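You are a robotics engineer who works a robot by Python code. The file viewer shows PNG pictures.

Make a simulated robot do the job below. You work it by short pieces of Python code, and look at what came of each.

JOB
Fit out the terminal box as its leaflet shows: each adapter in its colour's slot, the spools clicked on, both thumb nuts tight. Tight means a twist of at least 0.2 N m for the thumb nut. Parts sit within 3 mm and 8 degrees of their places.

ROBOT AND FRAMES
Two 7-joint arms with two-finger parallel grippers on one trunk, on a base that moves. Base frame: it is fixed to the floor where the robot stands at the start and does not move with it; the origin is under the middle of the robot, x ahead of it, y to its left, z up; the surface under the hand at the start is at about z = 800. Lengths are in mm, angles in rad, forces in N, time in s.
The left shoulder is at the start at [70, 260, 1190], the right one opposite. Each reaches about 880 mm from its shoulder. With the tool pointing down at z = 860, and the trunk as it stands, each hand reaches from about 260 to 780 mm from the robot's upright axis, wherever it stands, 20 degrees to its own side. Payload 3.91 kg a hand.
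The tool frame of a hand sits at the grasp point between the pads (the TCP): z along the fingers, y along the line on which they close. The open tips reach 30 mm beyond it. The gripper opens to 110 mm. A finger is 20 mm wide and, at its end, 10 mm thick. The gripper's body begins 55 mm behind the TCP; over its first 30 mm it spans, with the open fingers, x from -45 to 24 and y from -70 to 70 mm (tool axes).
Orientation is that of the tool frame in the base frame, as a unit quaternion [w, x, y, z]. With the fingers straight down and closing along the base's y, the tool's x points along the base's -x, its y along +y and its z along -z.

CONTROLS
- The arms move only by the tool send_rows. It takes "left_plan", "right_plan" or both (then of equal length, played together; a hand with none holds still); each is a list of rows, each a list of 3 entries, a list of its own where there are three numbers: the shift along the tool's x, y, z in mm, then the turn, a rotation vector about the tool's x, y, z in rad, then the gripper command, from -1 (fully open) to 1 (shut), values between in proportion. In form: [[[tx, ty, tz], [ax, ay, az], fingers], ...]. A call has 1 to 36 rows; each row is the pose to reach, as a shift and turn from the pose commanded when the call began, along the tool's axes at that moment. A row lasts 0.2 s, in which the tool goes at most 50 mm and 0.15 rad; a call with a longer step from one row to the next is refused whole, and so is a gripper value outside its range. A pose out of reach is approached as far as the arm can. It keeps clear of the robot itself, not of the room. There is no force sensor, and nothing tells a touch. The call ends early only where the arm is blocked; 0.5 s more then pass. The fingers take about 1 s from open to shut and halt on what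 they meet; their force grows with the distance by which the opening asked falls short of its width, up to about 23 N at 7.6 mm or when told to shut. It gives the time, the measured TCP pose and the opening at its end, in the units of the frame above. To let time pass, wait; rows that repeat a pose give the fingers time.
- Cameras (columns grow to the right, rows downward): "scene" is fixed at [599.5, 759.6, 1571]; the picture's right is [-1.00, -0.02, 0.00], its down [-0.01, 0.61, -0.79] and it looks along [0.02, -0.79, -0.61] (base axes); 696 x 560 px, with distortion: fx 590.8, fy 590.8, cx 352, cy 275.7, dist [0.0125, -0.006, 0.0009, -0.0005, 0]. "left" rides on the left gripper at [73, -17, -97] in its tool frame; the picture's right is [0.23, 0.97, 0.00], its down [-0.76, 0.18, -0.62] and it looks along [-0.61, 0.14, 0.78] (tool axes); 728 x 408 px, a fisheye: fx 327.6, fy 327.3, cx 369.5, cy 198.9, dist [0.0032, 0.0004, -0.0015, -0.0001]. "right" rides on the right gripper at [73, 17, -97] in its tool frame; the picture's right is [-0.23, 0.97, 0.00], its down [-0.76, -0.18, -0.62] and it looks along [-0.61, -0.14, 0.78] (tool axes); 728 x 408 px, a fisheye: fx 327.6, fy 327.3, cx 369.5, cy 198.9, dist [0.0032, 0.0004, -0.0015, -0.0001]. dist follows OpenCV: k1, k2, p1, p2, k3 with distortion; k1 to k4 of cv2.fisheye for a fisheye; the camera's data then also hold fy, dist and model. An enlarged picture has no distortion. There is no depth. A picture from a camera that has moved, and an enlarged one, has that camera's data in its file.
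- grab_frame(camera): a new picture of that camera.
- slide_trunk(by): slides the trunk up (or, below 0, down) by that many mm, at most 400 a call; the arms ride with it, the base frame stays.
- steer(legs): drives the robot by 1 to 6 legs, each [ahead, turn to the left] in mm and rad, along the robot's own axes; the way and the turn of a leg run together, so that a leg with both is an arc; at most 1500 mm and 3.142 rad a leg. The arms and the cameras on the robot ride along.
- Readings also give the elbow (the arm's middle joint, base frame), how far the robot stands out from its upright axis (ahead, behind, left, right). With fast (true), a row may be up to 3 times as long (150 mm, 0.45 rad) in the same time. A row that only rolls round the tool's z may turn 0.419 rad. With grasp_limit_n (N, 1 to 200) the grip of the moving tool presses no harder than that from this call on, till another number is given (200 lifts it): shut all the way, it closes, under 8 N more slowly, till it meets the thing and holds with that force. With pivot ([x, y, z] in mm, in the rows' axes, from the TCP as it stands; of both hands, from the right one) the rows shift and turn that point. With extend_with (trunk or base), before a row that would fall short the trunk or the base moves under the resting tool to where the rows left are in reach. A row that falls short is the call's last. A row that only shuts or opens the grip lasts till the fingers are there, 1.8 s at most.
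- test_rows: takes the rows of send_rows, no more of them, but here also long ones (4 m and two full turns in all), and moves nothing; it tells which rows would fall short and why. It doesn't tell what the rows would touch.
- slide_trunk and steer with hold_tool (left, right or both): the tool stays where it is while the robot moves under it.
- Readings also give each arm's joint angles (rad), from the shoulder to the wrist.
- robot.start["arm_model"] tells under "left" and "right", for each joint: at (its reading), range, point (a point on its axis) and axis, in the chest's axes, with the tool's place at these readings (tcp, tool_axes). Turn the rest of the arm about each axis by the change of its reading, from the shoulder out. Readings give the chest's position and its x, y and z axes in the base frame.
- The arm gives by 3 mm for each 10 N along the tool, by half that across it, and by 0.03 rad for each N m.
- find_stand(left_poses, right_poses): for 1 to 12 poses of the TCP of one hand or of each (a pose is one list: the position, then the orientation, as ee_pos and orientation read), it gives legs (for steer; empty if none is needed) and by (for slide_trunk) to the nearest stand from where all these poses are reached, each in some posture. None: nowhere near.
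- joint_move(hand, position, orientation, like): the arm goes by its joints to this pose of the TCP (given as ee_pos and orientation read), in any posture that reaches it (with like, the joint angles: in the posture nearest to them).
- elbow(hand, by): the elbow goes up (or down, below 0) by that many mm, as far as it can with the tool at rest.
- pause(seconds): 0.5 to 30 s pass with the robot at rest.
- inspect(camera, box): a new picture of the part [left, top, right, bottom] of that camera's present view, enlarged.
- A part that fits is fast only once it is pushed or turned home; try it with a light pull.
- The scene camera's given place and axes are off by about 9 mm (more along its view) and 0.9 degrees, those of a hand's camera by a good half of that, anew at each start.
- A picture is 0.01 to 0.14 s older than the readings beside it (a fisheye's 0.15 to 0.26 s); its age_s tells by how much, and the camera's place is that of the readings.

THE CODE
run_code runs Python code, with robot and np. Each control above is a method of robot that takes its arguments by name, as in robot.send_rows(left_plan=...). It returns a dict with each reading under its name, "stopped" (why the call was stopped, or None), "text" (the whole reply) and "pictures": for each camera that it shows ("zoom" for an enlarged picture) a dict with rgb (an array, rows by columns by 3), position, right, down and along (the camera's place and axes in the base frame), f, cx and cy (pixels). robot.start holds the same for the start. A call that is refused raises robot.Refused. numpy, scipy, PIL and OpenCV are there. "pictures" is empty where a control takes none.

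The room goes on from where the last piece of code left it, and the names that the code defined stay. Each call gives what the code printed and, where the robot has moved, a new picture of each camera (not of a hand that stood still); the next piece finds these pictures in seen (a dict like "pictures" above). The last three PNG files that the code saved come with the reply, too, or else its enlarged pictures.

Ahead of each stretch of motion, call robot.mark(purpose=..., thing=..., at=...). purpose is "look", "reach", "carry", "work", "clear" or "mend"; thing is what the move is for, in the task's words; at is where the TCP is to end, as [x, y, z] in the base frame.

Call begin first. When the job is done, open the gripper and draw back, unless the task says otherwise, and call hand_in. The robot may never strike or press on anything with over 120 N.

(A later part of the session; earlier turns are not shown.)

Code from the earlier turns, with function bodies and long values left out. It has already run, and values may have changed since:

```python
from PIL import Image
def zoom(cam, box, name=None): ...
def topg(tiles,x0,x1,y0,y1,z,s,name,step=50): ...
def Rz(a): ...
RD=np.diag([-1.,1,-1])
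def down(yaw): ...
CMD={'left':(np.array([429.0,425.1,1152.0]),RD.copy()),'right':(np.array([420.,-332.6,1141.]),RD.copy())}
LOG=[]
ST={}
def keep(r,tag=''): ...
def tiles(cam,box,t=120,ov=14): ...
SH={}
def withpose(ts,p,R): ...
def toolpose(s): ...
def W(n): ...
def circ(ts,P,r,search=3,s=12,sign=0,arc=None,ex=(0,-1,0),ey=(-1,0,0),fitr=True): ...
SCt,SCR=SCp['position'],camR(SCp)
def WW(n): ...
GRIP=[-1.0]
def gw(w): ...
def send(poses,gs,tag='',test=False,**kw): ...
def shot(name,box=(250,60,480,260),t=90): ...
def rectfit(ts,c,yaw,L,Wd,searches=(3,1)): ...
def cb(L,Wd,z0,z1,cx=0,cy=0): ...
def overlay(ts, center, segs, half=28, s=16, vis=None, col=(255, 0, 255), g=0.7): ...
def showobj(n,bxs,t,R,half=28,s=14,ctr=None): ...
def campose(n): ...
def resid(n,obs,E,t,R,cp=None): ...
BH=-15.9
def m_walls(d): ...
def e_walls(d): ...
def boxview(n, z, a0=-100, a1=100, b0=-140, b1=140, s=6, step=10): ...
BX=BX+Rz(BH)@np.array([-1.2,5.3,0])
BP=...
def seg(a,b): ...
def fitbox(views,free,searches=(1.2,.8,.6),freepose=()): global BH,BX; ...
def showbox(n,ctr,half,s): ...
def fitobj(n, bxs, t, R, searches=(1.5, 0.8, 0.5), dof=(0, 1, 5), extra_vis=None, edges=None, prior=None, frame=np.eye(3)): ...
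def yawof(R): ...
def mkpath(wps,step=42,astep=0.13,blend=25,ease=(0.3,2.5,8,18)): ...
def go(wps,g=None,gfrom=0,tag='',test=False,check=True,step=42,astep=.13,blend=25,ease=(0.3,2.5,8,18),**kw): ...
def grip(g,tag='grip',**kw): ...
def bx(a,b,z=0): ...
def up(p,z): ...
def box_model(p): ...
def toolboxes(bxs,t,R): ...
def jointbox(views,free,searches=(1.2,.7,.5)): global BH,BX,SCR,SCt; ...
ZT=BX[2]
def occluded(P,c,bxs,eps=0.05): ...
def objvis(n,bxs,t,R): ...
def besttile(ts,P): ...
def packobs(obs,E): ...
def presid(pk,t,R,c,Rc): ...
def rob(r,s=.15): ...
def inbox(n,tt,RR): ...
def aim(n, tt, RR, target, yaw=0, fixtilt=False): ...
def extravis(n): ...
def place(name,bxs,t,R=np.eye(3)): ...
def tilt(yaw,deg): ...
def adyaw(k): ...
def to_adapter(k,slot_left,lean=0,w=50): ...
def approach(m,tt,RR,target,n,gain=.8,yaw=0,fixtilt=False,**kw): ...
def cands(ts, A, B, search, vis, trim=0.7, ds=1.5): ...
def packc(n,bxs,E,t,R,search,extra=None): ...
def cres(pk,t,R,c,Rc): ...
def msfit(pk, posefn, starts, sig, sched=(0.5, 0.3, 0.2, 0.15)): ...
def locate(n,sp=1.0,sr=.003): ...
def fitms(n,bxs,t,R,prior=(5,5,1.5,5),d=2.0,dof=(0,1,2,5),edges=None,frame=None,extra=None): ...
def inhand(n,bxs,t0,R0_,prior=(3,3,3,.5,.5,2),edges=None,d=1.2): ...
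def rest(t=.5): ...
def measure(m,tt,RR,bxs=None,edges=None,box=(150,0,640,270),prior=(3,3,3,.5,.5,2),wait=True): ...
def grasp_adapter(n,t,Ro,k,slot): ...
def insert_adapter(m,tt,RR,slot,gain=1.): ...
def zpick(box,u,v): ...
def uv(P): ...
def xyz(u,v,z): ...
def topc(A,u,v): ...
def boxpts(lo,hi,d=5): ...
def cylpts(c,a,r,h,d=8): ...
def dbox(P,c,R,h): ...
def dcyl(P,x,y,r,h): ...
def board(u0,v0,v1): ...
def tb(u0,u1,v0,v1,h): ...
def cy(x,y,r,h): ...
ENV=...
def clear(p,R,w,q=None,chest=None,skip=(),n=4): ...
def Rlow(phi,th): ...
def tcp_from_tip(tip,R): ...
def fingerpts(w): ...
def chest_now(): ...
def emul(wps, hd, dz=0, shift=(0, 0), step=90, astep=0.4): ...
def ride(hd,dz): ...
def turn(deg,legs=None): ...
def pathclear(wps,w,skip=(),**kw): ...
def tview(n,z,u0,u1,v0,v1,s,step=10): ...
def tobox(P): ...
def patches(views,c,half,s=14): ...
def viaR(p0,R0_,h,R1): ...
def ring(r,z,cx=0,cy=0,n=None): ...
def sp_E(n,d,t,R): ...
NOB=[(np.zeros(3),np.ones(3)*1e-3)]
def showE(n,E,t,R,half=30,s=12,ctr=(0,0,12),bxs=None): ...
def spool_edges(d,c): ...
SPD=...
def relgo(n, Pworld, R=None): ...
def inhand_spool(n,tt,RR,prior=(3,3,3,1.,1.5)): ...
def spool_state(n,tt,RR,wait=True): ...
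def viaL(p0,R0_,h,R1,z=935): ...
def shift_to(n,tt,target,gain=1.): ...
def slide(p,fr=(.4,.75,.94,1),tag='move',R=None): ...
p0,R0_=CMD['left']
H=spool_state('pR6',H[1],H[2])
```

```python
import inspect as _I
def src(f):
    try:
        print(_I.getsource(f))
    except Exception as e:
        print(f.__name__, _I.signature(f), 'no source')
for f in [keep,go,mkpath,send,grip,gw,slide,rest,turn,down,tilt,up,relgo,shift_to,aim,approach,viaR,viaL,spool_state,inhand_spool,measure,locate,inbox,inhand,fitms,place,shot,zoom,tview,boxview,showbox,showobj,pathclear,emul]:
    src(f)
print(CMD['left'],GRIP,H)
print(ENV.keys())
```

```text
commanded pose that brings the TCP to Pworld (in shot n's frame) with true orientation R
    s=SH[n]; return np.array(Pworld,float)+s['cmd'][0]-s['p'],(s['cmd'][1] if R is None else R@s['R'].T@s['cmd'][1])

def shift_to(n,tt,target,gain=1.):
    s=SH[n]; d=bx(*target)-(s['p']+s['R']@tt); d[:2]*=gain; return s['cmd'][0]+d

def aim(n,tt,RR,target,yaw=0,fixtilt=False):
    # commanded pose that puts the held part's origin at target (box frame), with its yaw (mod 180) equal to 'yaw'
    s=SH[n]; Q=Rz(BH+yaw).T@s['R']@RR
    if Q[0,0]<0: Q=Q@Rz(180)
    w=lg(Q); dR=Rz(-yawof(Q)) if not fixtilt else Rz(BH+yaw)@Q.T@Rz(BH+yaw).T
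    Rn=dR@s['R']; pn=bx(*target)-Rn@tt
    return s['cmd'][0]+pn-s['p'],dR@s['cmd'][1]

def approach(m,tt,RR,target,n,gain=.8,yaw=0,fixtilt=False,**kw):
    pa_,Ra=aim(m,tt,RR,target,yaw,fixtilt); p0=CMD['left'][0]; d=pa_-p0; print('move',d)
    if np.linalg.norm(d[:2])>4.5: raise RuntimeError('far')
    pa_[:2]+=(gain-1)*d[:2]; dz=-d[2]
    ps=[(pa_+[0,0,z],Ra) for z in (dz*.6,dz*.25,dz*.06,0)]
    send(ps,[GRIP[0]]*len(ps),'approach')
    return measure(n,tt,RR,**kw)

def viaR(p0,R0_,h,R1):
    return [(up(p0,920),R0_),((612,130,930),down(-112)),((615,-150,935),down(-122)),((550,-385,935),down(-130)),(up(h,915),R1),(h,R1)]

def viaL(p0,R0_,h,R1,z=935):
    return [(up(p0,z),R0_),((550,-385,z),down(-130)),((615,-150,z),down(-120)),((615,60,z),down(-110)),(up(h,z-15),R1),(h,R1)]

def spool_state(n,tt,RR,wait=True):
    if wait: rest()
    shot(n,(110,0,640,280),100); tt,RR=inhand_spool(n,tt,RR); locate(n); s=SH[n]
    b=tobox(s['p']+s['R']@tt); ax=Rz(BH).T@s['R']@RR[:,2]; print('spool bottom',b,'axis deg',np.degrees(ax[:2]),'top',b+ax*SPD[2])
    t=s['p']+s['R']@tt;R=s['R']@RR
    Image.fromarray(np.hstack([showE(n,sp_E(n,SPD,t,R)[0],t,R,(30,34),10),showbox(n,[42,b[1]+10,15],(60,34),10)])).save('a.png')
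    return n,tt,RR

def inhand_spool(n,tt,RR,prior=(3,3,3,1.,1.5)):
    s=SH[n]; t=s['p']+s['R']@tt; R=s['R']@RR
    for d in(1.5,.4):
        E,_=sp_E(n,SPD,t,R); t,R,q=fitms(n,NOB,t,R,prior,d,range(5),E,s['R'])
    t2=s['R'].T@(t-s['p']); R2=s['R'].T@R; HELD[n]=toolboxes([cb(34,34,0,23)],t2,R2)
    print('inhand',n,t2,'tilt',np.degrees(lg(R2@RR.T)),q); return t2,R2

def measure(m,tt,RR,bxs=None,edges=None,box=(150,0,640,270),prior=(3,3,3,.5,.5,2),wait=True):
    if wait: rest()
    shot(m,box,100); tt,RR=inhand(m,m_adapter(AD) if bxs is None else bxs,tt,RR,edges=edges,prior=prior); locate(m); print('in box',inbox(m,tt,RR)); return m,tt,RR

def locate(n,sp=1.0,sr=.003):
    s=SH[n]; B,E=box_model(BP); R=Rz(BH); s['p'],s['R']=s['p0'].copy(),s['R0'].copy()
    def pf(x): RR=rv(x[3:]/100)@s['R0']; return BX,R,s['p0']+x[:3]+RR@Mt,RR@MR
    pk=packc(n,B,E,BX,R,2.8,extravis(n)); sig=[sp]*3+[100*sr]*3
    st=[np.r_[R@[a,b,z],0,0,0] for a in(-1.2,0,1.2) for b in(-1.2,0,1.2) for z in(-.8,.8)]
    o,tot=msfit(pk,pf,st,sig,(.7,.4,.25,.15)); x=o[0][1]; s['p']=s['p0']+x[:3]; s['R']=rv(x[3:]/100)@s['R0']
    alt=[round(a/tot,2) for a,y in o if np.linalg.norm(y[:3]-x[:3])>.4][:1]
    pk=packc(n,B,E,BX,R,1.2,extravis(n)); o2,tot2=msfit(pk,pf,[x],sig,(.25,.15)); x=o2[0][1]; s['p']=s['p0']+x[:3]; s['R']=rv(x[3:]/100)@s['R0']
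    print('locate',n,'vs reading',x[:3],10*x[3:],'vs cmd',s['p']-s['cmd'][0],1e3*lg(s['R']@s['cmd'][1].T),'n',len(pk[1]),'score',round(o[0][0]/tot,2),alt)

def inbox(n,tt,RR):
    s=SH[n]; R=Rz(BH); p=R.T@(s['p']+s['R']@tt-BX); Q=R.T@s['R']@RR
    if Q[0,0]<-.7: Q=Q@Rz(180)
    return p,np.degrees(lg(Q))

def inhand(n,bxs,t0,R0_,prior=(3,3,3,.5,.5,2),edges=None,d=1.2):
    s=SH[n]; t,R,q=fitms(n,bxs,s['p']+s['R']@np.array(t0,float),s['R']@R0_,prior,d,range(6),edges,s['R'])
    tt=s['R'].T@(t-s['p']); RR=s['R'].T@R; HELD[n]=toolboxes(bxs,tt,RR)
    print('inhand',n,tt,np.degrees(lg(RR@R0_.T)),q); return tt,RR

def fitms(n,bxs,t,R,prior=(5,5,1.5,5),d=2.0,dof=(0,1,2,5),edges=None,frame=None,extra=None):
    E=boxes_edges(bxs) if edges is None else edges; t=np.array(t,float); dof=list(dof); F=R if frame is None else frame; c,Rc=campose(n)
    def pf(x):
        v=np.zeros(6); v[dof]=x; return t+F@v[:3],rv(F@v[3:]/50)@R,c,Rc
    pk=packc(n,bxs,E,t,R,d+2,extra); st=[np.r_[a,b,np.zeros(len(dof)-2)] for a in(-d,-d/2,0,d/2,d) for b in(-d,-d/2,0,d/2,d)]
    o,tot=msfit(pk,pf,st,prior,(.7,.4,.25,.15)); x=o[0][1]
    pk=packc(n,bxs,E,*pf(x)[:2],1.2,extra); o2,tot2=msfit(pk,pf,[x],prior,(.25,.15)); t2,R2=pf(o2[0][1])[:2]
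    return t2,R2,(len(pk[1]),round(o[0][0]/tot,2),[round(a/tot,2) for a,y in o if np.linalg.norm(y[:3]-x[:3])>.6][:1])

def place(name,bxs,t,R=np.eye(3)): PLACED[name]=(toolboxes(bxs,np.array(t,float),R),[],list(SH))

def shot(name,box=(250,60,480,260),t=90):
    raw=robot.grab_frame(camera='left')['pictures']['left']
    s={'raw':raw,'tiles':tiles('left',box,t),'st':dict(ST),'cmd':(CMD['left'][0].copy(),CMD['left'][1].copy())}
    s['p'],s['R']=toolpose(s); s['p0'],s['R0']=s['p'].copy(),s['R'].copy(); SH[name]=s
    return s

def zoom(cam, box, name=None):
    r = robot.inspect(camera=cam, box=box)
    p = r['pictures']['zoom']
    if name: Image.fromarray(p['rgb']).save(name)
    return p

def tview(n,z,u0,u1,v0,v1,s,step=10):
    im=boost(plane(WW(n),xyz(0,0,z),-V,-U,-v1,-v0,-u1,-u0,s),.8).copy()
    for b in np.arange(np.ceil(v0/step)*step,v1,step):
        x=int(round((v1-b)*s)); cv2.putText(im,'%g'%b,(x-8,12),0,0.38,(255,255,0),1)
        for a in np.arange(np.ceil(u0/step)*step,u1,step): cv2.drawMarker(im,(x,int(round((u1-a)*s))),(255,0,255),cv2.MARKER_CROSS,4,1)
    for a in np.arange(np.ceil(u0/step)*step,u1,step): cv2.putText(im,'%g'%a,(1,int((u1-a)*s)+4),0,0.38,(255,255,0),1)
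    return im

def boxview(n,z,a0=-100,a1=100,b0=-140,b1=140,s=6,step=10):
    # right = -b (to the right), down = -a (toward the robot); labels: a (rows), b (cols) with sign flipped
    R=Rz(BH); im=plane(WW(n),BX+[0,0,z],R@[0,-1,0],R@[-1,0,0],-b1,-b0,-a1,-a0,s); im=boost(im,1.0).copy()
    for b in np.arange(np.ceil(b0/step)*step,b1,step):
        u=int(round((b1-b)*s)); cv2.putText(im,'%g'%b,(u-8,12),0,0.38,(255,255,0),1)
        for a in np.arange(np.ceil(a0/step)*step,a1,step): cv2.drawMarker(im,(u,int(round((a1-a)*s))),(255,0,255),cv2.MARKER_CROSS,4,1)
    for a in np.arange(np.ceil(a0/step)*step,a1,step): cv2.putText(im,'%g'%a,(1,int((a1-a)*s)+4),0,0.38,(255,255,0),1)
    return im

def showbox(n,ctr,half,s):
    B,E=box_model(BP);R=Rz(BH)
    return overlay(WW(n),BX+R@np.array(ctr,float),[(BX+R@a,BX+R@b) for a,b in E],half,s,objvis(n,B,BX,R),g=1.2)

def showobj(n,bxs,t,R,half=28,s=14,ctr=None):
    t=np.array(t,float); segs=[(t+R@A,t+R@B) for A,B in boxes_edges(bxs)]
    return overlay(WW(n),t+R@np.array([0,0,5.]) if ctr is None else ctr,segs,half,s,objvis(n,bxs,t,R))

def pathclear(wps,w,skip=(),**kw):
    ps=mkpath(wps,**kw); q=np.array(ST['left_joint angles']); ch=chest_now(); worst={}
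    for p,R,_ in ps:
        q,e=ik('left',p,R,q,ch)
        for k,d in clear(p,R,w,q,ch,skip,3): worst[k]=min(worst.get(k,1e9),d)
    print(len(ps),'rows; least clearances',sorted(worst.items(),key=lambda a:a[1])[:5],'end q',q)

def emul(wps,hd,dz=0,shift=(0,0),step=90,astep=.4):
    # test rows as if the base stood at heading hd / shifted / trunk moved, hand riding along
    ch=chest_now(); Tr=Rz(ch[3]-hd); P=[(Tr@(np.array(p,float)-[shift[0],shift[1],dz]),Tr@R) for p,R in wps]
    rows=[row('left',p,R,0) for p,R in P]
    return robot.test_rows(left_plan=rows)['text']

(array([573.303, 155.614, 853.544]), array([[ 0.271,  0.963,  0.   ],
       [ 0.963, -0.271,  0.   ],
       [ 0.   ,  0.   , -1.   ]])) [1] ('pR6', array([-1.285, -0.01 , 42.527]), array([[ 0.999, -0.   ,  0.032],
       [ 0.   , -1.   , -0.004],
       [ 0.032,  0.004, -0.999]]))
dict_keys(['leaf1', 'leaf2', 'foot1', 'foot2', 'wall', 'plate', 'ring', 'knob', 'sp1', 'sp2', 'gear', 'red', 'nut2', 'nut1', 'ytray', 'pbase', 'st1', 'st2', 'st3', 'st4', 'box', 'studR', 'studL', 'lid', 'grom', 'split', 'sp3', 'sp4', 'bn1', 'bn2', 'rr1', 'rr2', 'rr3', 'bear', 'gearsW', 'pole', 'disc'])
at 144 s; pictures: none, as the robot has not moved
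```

```python
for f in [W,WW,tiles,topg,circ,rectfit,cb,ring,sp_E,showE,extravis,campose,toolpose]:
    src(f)
print(SPD,BP)
p=zoom('scene',[270,150,490,330],'a.png')
```

```text
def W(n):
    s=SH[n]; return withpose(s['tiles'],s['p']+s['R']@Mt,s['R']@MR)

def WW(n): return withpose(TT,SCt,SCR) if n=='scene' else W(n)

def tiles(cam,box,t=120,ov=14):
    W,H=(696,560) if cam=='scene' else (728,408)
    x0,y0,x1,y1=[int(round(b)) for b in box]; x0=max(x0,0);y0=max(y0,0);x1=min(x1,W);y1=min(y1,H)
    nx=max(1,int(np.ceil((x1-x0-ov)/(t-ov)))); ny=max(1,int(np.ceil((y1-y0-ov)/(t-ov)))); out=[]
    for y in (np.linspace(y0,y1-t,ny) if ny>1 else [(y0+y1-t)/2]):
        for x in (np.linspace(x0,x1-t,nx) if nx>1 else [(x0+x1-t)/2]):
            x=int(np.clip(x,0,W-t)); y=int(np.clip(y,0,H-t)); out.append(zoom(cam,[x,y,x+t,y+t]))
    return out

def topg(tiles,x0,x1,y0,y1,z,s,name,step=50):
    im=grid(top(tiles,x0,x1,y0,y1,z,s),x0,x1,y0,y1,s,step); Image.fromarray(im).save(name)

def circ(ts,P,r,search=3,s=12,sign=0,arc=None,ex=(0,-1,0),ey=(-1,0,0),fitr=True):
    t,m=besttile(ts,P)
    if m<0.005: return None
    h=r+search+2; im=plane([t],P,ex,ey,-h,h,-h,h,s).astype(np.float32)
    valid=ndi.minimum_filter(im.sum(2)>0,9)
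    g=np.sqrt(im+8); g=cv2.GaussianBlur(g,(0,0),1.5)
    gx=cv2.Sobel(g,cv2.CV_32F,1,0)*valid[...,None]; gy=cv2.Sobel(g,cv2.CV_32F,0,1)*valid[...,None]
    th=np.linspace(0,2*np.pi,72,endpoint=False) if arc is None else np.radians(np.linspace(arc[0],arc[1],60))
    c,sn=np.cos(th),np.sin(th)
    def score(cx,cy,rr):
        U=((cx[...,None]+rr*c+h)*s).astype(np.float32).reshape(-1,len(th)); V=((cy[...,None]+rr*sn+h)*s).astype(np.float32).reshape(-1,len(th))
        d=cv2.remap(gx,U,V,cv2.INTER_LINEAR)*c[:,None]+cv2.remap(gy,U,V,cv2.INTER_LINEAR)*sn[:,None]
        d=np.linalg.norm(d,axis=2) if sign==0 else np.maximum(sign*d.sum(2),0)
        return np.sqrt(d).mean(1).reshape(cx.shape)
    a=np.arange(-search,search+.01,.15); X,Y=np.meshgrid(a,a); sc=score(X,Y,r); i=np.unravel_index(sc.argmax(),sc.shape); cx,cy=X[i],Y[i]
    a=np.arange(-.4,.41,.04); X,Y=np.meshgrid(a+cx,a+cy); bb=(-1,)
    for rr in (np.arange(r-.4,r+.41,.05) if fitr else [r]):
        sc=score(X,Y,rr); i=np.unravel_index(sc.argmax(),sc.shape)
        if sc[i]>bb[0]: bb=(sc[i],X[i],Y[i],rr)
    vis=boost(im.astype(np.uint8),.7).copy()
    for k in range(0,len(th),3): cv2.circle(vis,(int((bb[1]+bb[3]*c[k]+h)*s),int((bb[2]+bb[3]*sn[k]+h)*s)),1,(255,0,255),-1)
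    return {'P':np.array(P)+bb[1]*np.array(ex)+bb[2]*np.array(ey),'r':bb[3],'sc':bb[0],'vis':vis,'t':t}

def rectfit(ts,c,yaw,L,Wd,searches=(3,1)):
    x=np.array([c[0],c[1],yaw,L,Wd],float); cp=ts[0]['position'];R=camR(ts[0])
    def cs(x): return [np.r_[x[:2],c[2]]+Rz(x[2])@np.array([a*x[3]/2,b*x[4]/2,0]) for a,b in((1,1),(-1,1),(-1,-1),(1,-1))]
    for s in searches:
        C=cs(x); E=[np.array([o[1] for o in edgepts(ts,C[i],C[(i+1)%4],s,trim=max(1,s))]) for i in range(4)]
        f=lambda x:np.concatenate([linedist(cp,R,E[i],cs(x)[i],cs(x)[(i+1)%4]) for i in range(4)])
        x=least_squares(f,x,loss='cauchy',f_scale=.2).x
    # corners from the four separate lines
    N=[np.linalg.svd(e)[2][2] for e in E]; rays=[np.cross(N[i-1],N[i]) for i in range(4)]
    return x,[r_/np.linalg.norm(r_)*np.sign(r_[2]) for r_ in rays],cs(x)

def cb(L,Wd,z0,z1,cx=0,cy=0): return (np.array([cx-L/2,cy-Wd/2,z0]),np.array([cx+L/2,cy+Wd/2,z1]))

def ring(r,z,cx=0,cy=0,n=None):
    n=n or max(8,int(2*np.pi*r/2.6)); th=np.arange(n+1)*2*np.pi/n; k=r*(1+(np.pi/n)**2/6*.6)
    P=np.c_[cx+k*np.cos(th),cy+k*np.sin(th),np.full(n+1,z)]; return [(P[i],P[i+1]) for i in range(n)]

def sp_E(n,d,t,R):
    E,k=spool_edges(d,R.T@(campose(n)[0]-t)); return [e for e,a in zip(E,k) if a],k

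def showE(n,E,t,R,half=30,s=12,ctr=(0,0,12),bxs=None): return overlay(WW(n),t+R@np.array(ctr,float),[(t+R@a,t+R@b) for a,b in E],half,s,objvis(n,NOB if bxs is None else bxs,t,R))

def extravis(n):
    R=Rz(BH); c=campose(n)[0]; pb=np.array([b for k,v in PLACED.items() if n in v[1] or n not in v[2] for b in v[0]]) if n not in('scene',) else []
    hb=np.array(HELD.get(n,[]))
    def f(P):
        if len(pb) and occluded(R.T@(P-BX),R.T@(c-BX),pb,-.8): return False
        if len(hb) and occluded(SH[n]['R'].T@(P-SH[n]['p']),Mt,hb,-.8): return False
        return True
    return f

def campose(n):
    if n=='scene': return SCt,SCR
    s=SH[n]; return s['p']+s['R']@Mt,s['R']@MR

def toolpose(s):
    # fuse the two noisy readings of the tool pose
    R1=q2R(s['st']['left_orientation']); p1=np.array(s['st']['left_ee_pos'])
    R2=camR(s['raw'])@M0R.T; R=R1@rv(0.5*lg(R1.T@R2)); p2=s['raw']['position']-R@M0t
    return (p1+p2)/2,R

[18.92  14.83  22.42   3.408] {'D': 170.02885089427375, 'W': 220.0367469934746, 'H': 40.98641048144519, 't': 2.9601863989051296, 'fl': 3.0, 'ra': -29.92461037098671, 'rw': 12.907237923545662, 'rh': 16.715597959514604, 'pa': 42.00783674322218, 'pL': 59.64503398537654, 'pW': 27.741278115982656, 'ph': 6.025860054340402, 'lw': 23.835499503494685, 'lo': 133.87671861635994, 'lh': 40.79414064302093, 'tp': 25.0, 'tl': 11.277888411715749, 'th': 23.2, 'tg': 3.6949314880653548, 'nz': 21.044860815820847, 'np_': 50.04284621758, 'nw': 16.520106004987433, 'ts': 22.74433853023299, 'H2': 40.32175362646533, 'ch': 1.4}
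at 144 s; pictures: a.png
```

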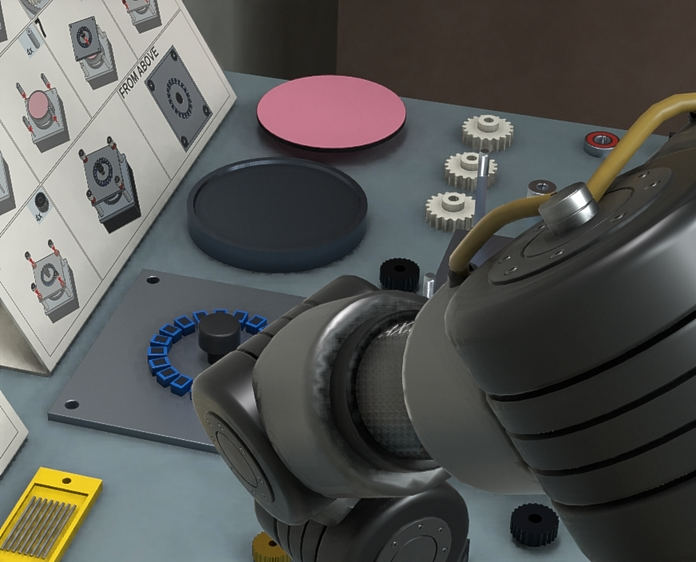

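```python
sc_before=zoom('scene',[290,330,510,510])
robot.mark(purpose='work',thing='spool on the right peg',at=[573.3,155.6,847])
p0,R0_=CMD['left']
send([(up(p0,z),R0_) for z in (850.5,847.5,845.5,845.5,847.6)],[1]*5,'lower')
H=spool_state('pR7',H[1],H[2])
sc_after=zoom('scene',[290,330,510,510])
Image.fromarray(np.hstack([sc_before['rgb'],sc_after['rgb']])).save('b.png')
```

```text
lower t 145.4 cmd [573.303 155.614 847.6  ] err [ 1.497  0.886 -0.6  ] [ 4. -2. -2.] w 36.5 q [1.611, 2.199, -2.313, 2.028, -0.927, -0.318, 0.672] chest 1284.0
inhand pR7 [-0.95  -0.121 42.629] tilt [0.359 1.053 0.001] (192, np.float64(0.81), [])
locate pR7 vs reading [1.211 0.102 0.216] [0.256 1.446 4.427] vs cmd [2.49  1.609 0.316] [ 5.473 -1.278  4.229] n 262 score 0.77 [np.float64(0.51)]
spool bottom [ 42.177 -81.33    2.838] axis deg [0.139 0.462] top [ 42.231 -81.15   25.257]
at 146 s; pictures: scene, left, a.png, b.png
```

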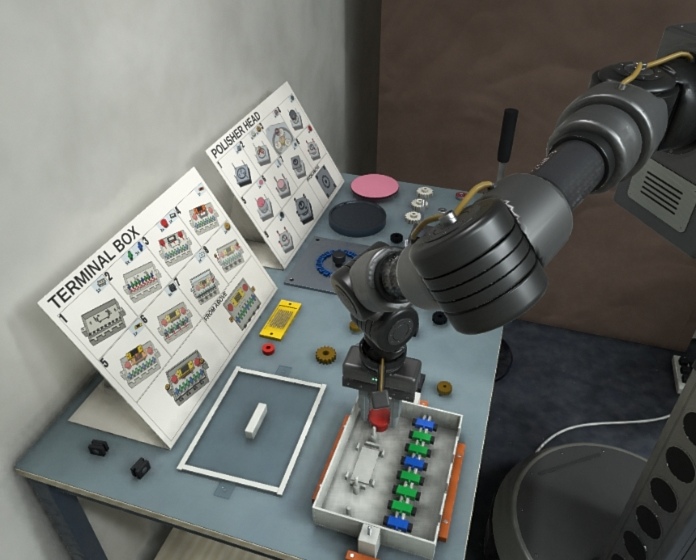

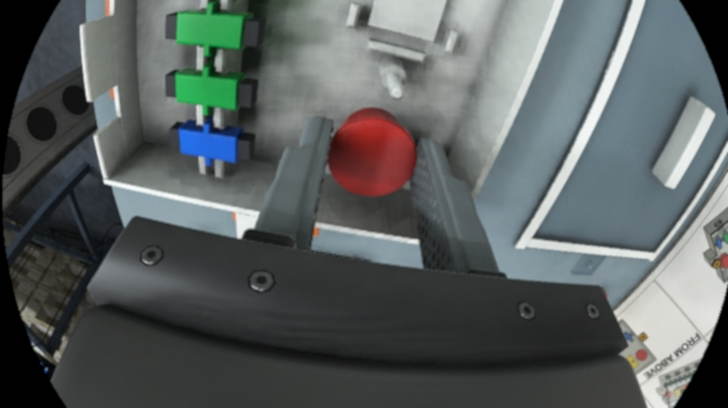

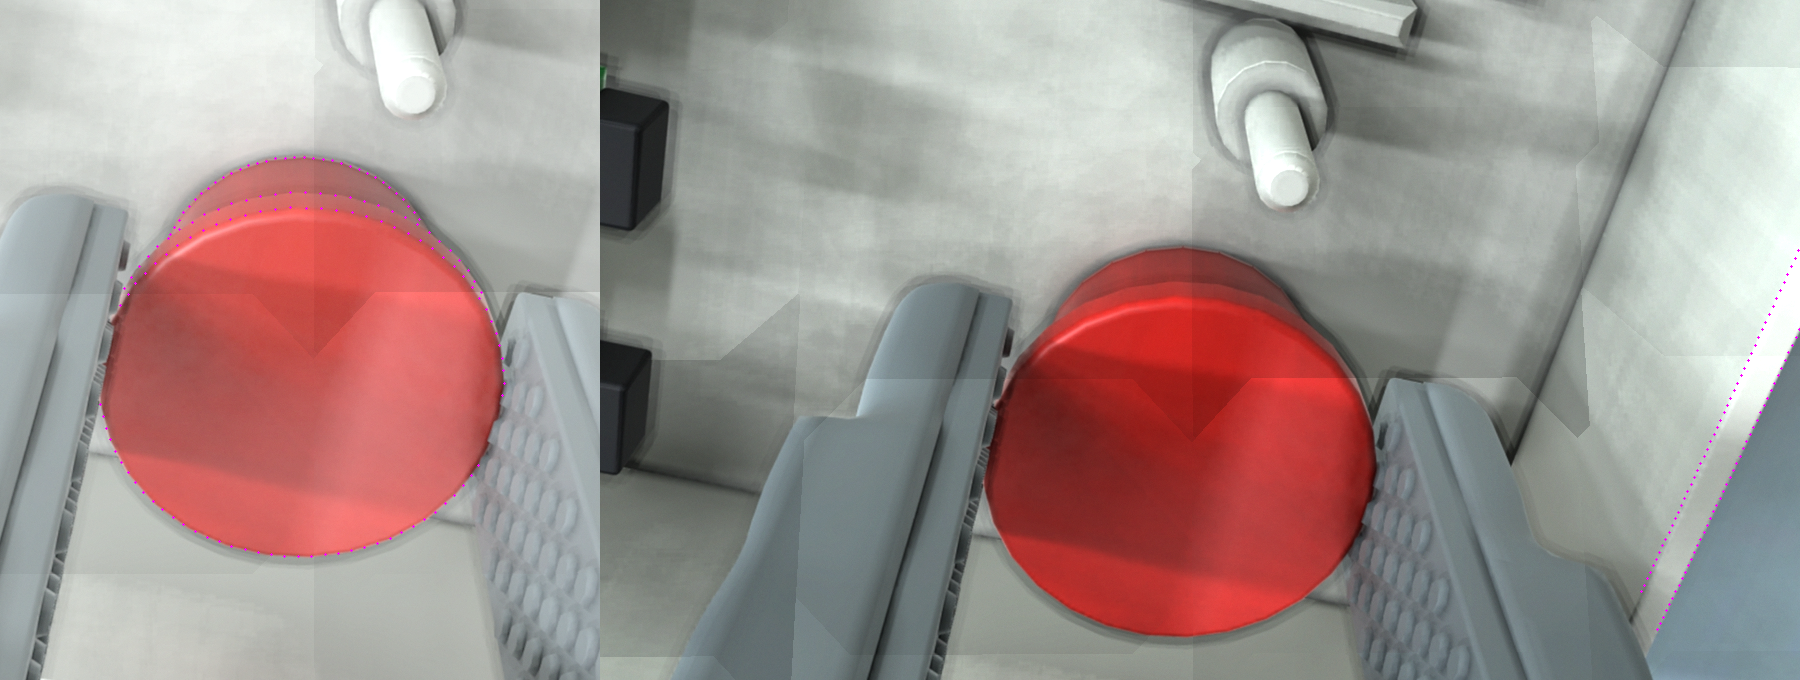

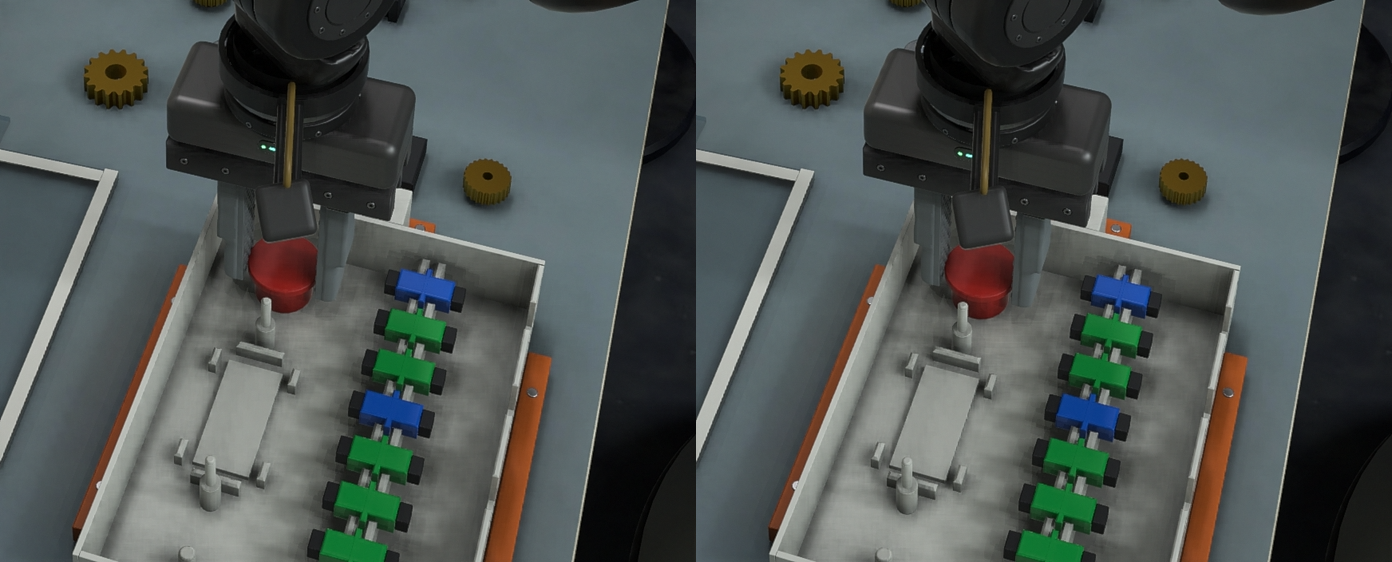

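```python
print(list(SH.keys()))
def scene_now(box=(180,340,480,560)):
    return withpose(tiles('scene',box,110),SCt,SCR)
SN=scene_now((290,370,490,560))
B,E=box_model(BP);R=Rz(BH)
a=overlay(SN,BX+R@np.array([0,0,25.]),[(BX+R@a,BX+R@b) for a,b in E],(120,110),5,objvis('scene',B,BX,R),g=1.0)
Image.fromarray(a).save('a.png')
for l in LOG[-22:]: print(l[0],l[2],np.round(yawof(l[3]@RD.T),1),l[1]['left_width'])
```

```text
['s0', 's1', 's2', 'a0', 'a2', 'b1g', 'h5', 'i5', 'hG1', 'gapA', 'h7', 'i7', 'hG2', 'h6', 'i6', 'hB2', 'gapB', 'h8', 'i8', 'i8b', 'hG3', 'h4', 'i4', 'h4b', 'h4c', 'hG4', 'h3', 'h3b', 'h3c', 'i3', 'hB3', 'h1', 'h1b', 'i1', 'g1', 'g2', 'g3', 'g4', 'hG5', 'h2', 'h2b', 'i2', 'sA', 'pR1', 'pR2', 'pR3', 'pR4', 'pR5', 'pR6', 'pR7']
hover slot 2 [544.029 313.255 862.045] -105.7 39.0
pause [544.029 313.255 862.045] -105.7 39.0
approach [543.547 312.628 857.863] -106.0 39.0
pause [543.547 312.628 857.863] -106.0 39.0
insert [543.285 312.094 849.544] -105.7 39.0
open [543.285 312.094 849.544] -105.7 51.9
to spool A [ 391.    -502.     868.445] -135.0 51.9
pause [ 391.    -502.     868.445] -135.0 51.9
grasp spool [ 389.24  -504.902  847.127] -134.8 36.6
to peg R [573.596 155.44  868.145] -105.7 36.6
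pause [573.596 155.44  868.145] -105.7 36.6
move [573.176 156.413 864.158] -105.7 36.6
pause [573.176 156.413 864.158] -105.7 36.6
onto peg [573.303 155.614 848.344] -105.7 36.6
press [573.303 155.614 843.344] -105.7 36.6
pause [573.303 155.614 843.344] -105.7 36.6
pull [573.303 155.614 851.044] -105.7 36.9
pause [573.303 155.614 851.044] -105.7 36.9
pull [573.303 155.614 853.544] -105.7 36.9
pause [573.303 155.614 853.544] -105.7 36.5
lower [573.303 155.614 847.6  ] -105.7 36.5
pause [573.303 155.614 847.6  ] -105.7 36.5
at 146 s; pictures: a.png
```

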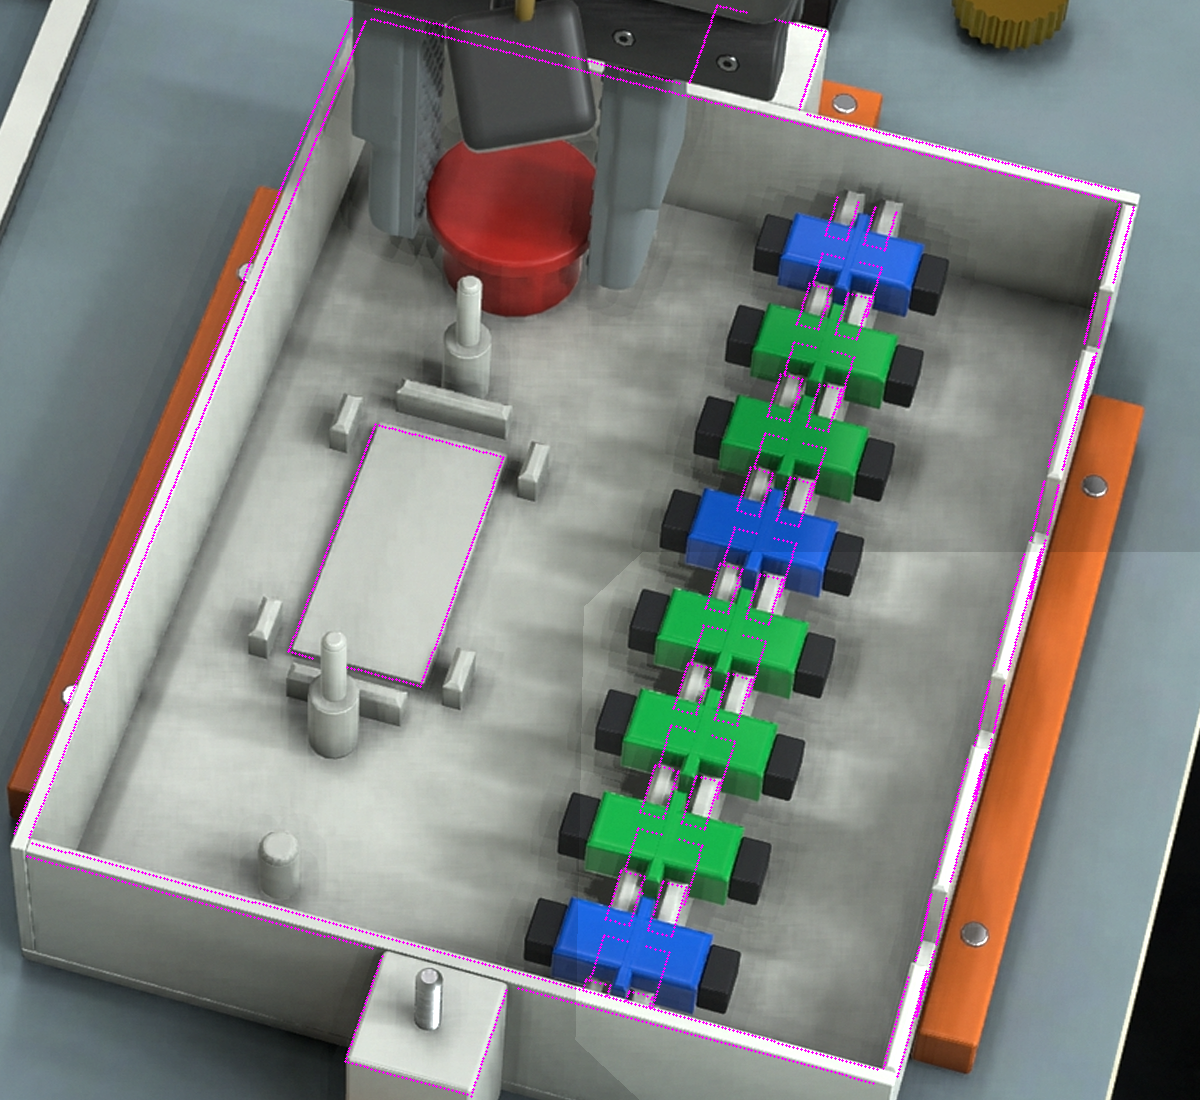

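```python
print(SH['sA']['p'],len(SH['sA']['tiles']))
topg(W('sA'),240,420,-600,-400,ZT+22.4,5,'a.png',20)
topg(W('sA'),240,420,-600,-330,ZT+5,4,'b.png',20)
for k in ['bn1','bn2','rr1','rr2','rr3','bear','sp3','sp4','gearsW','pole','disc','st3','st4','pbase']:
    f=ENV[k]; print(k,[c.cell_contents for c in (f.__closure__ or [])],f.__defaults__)
```

```text
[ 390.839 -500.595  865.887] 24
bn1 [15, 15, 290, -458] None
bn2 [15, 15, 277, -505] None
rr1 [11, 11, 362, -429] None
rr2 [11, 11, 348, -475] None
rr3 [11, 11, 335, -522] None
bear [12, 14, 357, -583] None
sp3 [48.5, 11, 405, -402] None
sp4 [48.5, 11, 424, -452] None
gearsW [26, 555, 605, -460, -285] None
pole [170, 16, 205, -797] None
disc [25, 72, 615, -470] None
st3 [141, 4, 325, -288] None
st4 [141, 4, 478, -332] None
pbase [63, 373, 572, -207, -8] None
at 146 s; pictures: a.png, b.png
```

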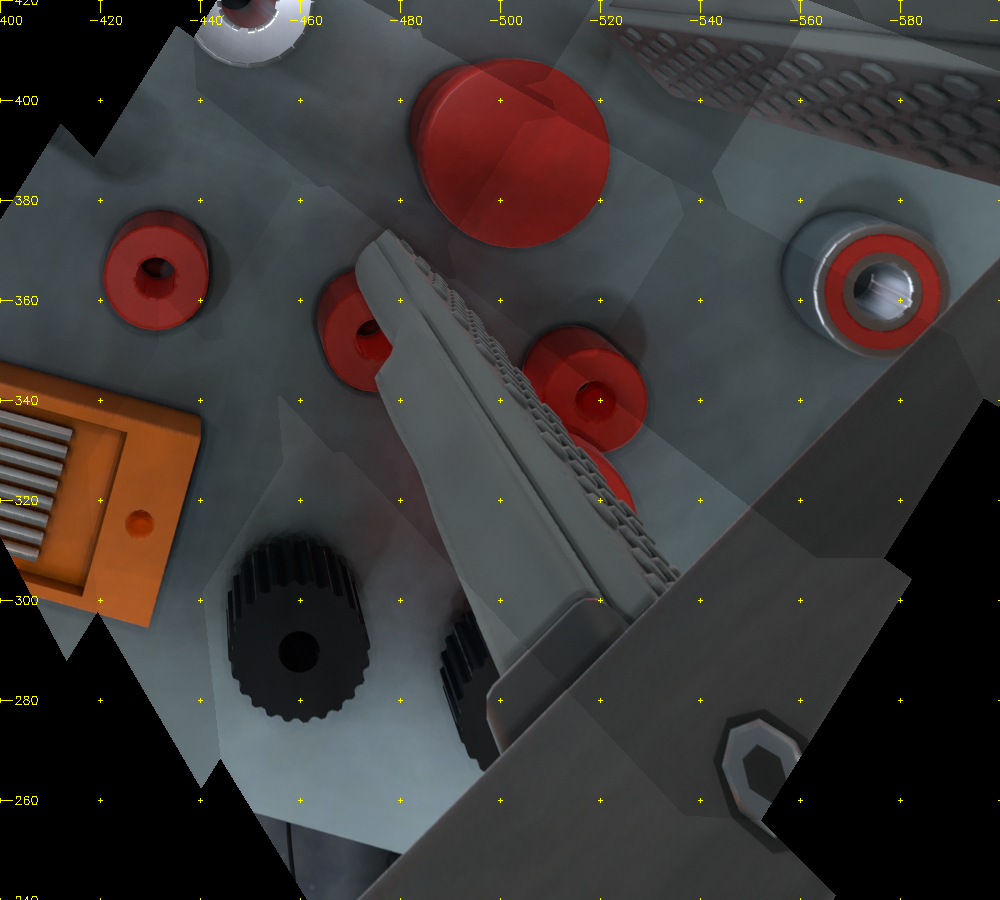

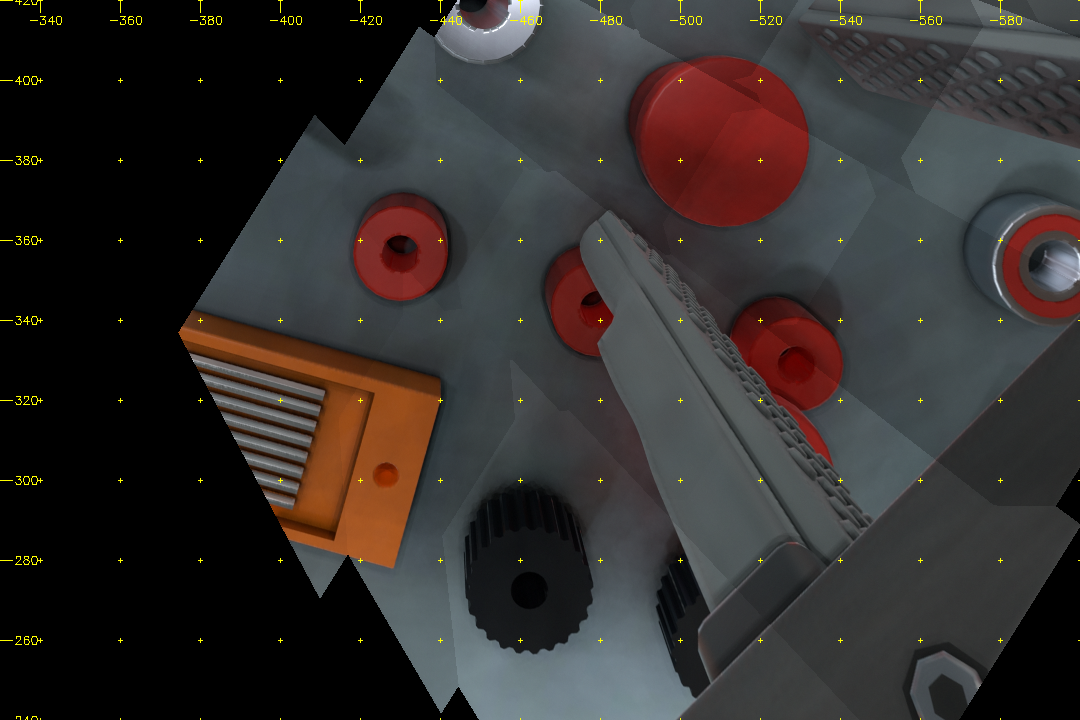

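```python
S=WW('scene')
topg(S,250,420,-600,-420,ZT+22.4,5,'a.png',20)
for P in [(314,-509),(389.2,-503.4)]:
    c=circ(S,np.array([*P,ZT+22.4]),18.9,search=5,fitr=False); print(c['P'],c['sc'])
p0,R0_=CMD['left']
h=np.array([314,-510.4,868.4]); R1=down(-187)
wps=[(up(p0,920),R0_),((612,100,930),down(-114)),((610,-150,935),down(-130)),((530,-395,935),down(-158)),((h[0]+25,h[1]+12,915),down(-183)),(up(h,895),R1),(h,R1)]
go(wps,g=gw(50),test=True,blend=40,step=45)
pathclear(wps,50,skip=('box',),blend=40,step=45)
```

```text
[ 314.46  -511.16   824.845] 1.5731876076563138
[ 390.71  -505.23   824.845] 1.703755445575579
24 rows: every row is in reach
24 rows; least clearances [('studR', 17.5), ('bn1', 22.8), ('rr2', 26.4), ('rr3', 26.6), ('st4', 30.4)] end q [ 1.422  0.131 -1.888  1.107 -1.204  0.015  0.523]
at 146 s; pictures: scene, a.png
```

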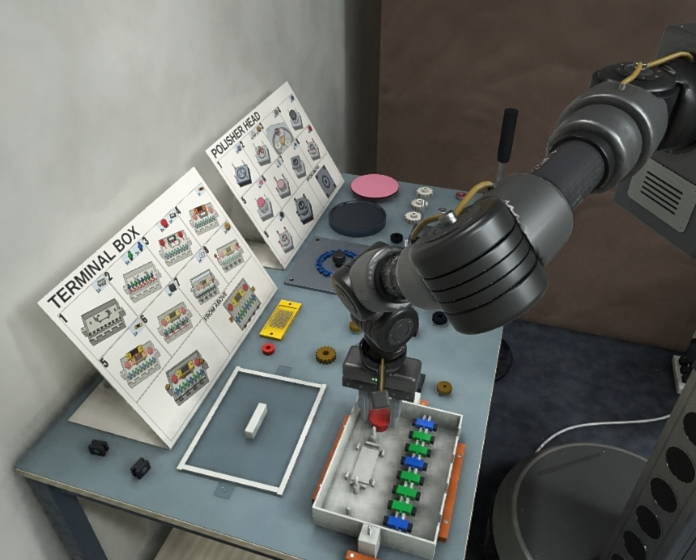

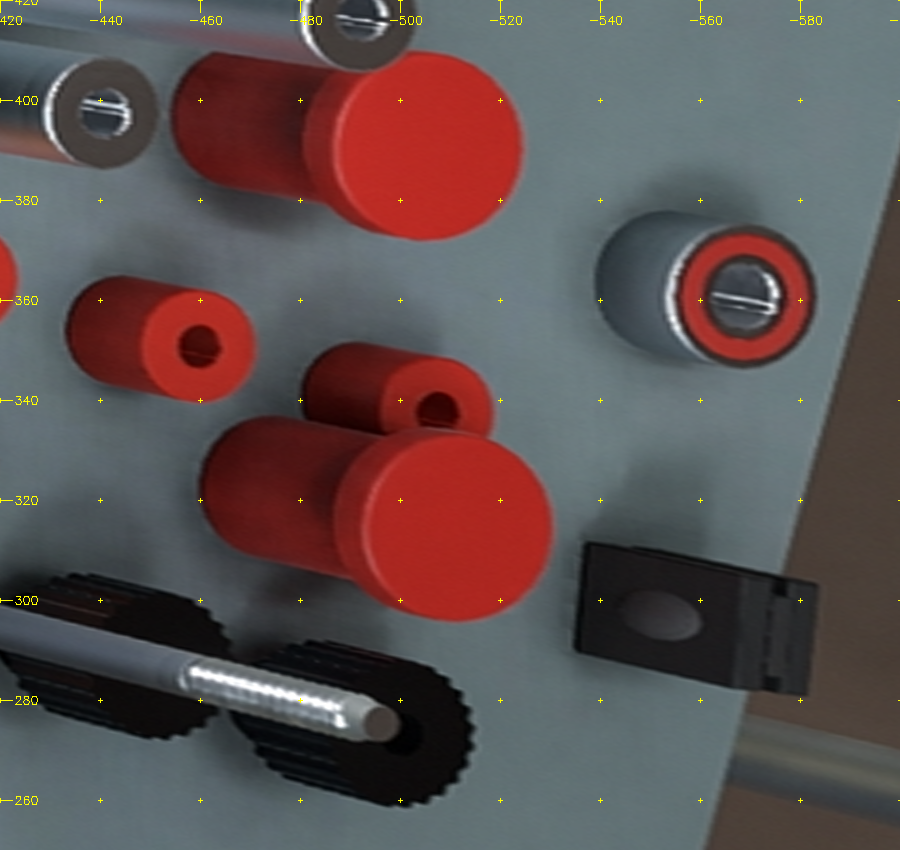

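```python
place('spoolR',[cb(34,34,0,23)],[42,-81,3])
ENV['gromR']=lambda P:np.maximum(np.hypot(P[:,0]-294,P[:,1]+572)-14,P[:,2]-ZT-22)
robot.mark(purpose='clear',thing='spool on the right peg',at=[573.3,155.6,920])
grip(gw(50),'open')
h=np.array([313,-510.9,868.4])
wps=[(up(p0,920),R0_),((612,100,930),down(-114)),((610,-150,935),down(-130)),((530,-395,935),down(-158)),((h[0]+25,h[1]+12,915),down(-183)),(up(h,895),R1),(h,R1)]
robot.mark(purpose='reach',thing='second spool',at=h.tolist())
go(wps,tag='to spool B',blend=40,step=45)
rest(); shot('sB',(110,0,660,300),100)
topg(W('sB'),240,420,-600,-400,ZT+22.4,5,'a.png',20)
c=circ(W('sB'),np.array([314,-509.5,ZT+22.4]),18.9,search=4,fitr=True); print(c['P'],c['r'],c['sc'],SH['sB']['p'])
```

```text
open t 146.7 cmd [573.303 155.614 847.6  ] err [ 1.497  0.886 -0.7  ] [ 4. -2. -2.] w 50.5 q [1.613, 2.201, -2.314, 2.028, -0.925, -0.319, 0.67] chest 1284.1
to spool B t 151.8 cmd [ 313.  -510.9  868.4] err [ 1.9  2.4 -2.2] [ 2. -4.  0.] w 50.5 q [1.435, 0.124, -1.943, 1.117, -1.166, 0.044, 0.548] chest 1285.5
[ 315.25  -508.91   824.845] 18.6 1.439445159938578 [ 314.309 -508.101  865.667]
at 152 s; pictures: scene, left, a.png
```

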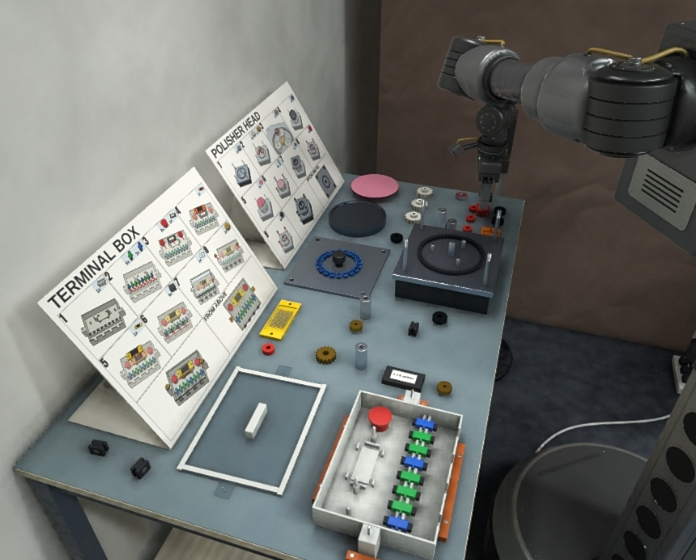

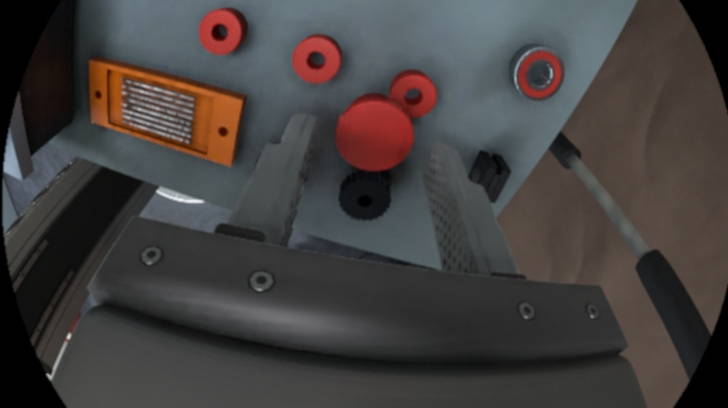

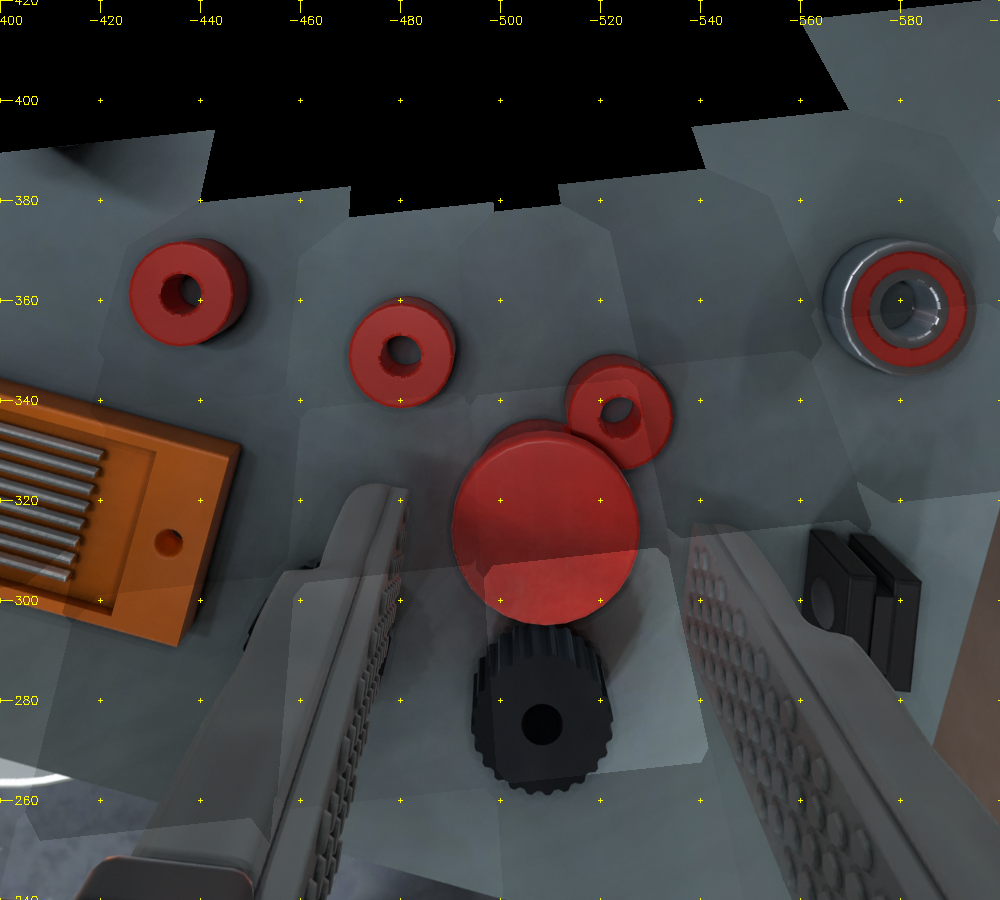

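```python
shot('sB2',(60,20,560,230),80)
s=SH['sB']; t=np.array([315,-509,ZT]); R=np.eye(3)
for d in (2.5,.6):
    E,_=sp_E('sB',SPD,t,R); t,R,q=fitms('sB',NOB,t,R,(4,4,4),d,(0,1,2),E,np.eye(3)); print(t,q)
tB=t
Image.fromarray(showE('sB',sp_E('sB',SPD,t,R)[0],t,R,(30,34),10)).save('a.png')
print('rel',s['R'].T@(t-s['p']))
Image.fromarray(tview('sB2',ZT+8,380,460,-350,-210,8)).save('b.png')
```

```text
[ 313.509 -509.104  801.618] (201, np.float64(0.72), [np.float64(0.38)])
[ 313.507 -509.105  801.614] (201, np.float64(0.74), [])
rel [-0.937  1.346 64.045]
Traceback (most recent call last):
  File "code101", line 8, in <module>
    Image.fromarray(tview('sB2',ZT+8,380,460,-350,-210,8)).save('b.png')
                    ~~~~~^^^^^^^^^^^^^^^^^^^^^^^^^^^^^^^^
  File "code74", line 6, in tview
    im=boost(plane(WW(n),xyz(0,0,z),-V,-U,-v1,-v0,-u1,-u0,s),.8).copy()
       ~~~~~^^^^^^^^^^^^^^^^^^^^^^^^^^^^^^^^^^^^^^^^^^^^^^^^^^^^
  File "code23", line 22, in boost
    x=im.astype(float)/255; m=np.percentile(x[x.sum(2)>0],99.5); return (np.clip(x/m,0,1)**g*255).astype(np.uint8)
                              ~~~~~~~~~~~~~^^^^^^^^^^^^^^^^^^^^
IndexError: index -1 is out of bounds for axis 0 with size 0
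at 152 s; pictures: a.png
```

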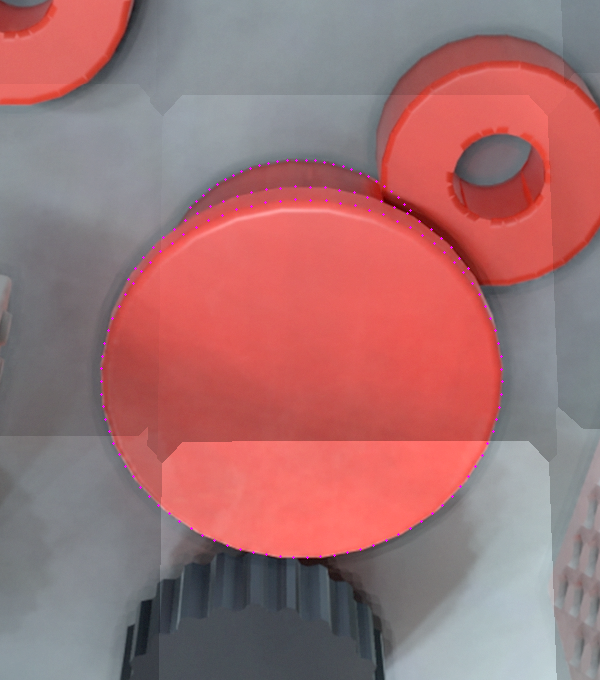

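```python
s=SH['sB']
pg=relgo('sB',tB+[0,0,42.5],None)[0]; print(pg)
p0,R0_=CMD['left']
robot.mark(purpose='reach',thing='second spool',at=pg.tolist())
ps=[(np.r_[pg[:2],p0[2]+f*(pg[2]-p0[2])],R0_) for f in (.4,.8,.97,1)]+[(pg,R0_)]
send(ps,[GRIP[0]]*4+[1],'grasp spool')
print(ST['left_width'])
p0,R0_=CMD['left']; R1=down(BH-90)
h=bx(42,81,23)+[0,0,42.5]-[2.3,1.9,0]
wps=[(up(p0,900),R0_),((p0[0]+25,p0[1]+12,925),down(-183)),((530,-395,940),down(-158)),((610,-150,935),down(-130)),((620,100,930),down(-114)),(up(h,912)+[0,-12,0],R1),(up(h,890),R1),(h,R1)]
go(wps,test=True,blend=40,step=45); pathclear(wps,37,skip=('box',),blend=40,step=45)
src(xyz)
```

```text
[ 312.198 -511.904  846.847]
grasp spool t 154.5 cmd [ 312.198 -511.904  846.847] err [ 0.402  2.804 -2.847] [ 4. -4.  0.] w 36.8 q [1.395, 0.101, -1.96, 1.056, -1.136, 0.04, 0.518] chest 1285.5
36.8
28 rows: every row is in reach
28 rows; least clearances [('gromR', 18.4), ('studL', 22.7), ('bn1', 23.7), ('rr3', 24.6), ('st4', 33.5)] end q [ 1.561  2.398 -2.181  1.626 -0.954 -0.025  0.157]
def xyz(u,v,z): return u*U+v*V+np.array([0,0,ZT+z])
at 155 s; pictures: scene, left
```

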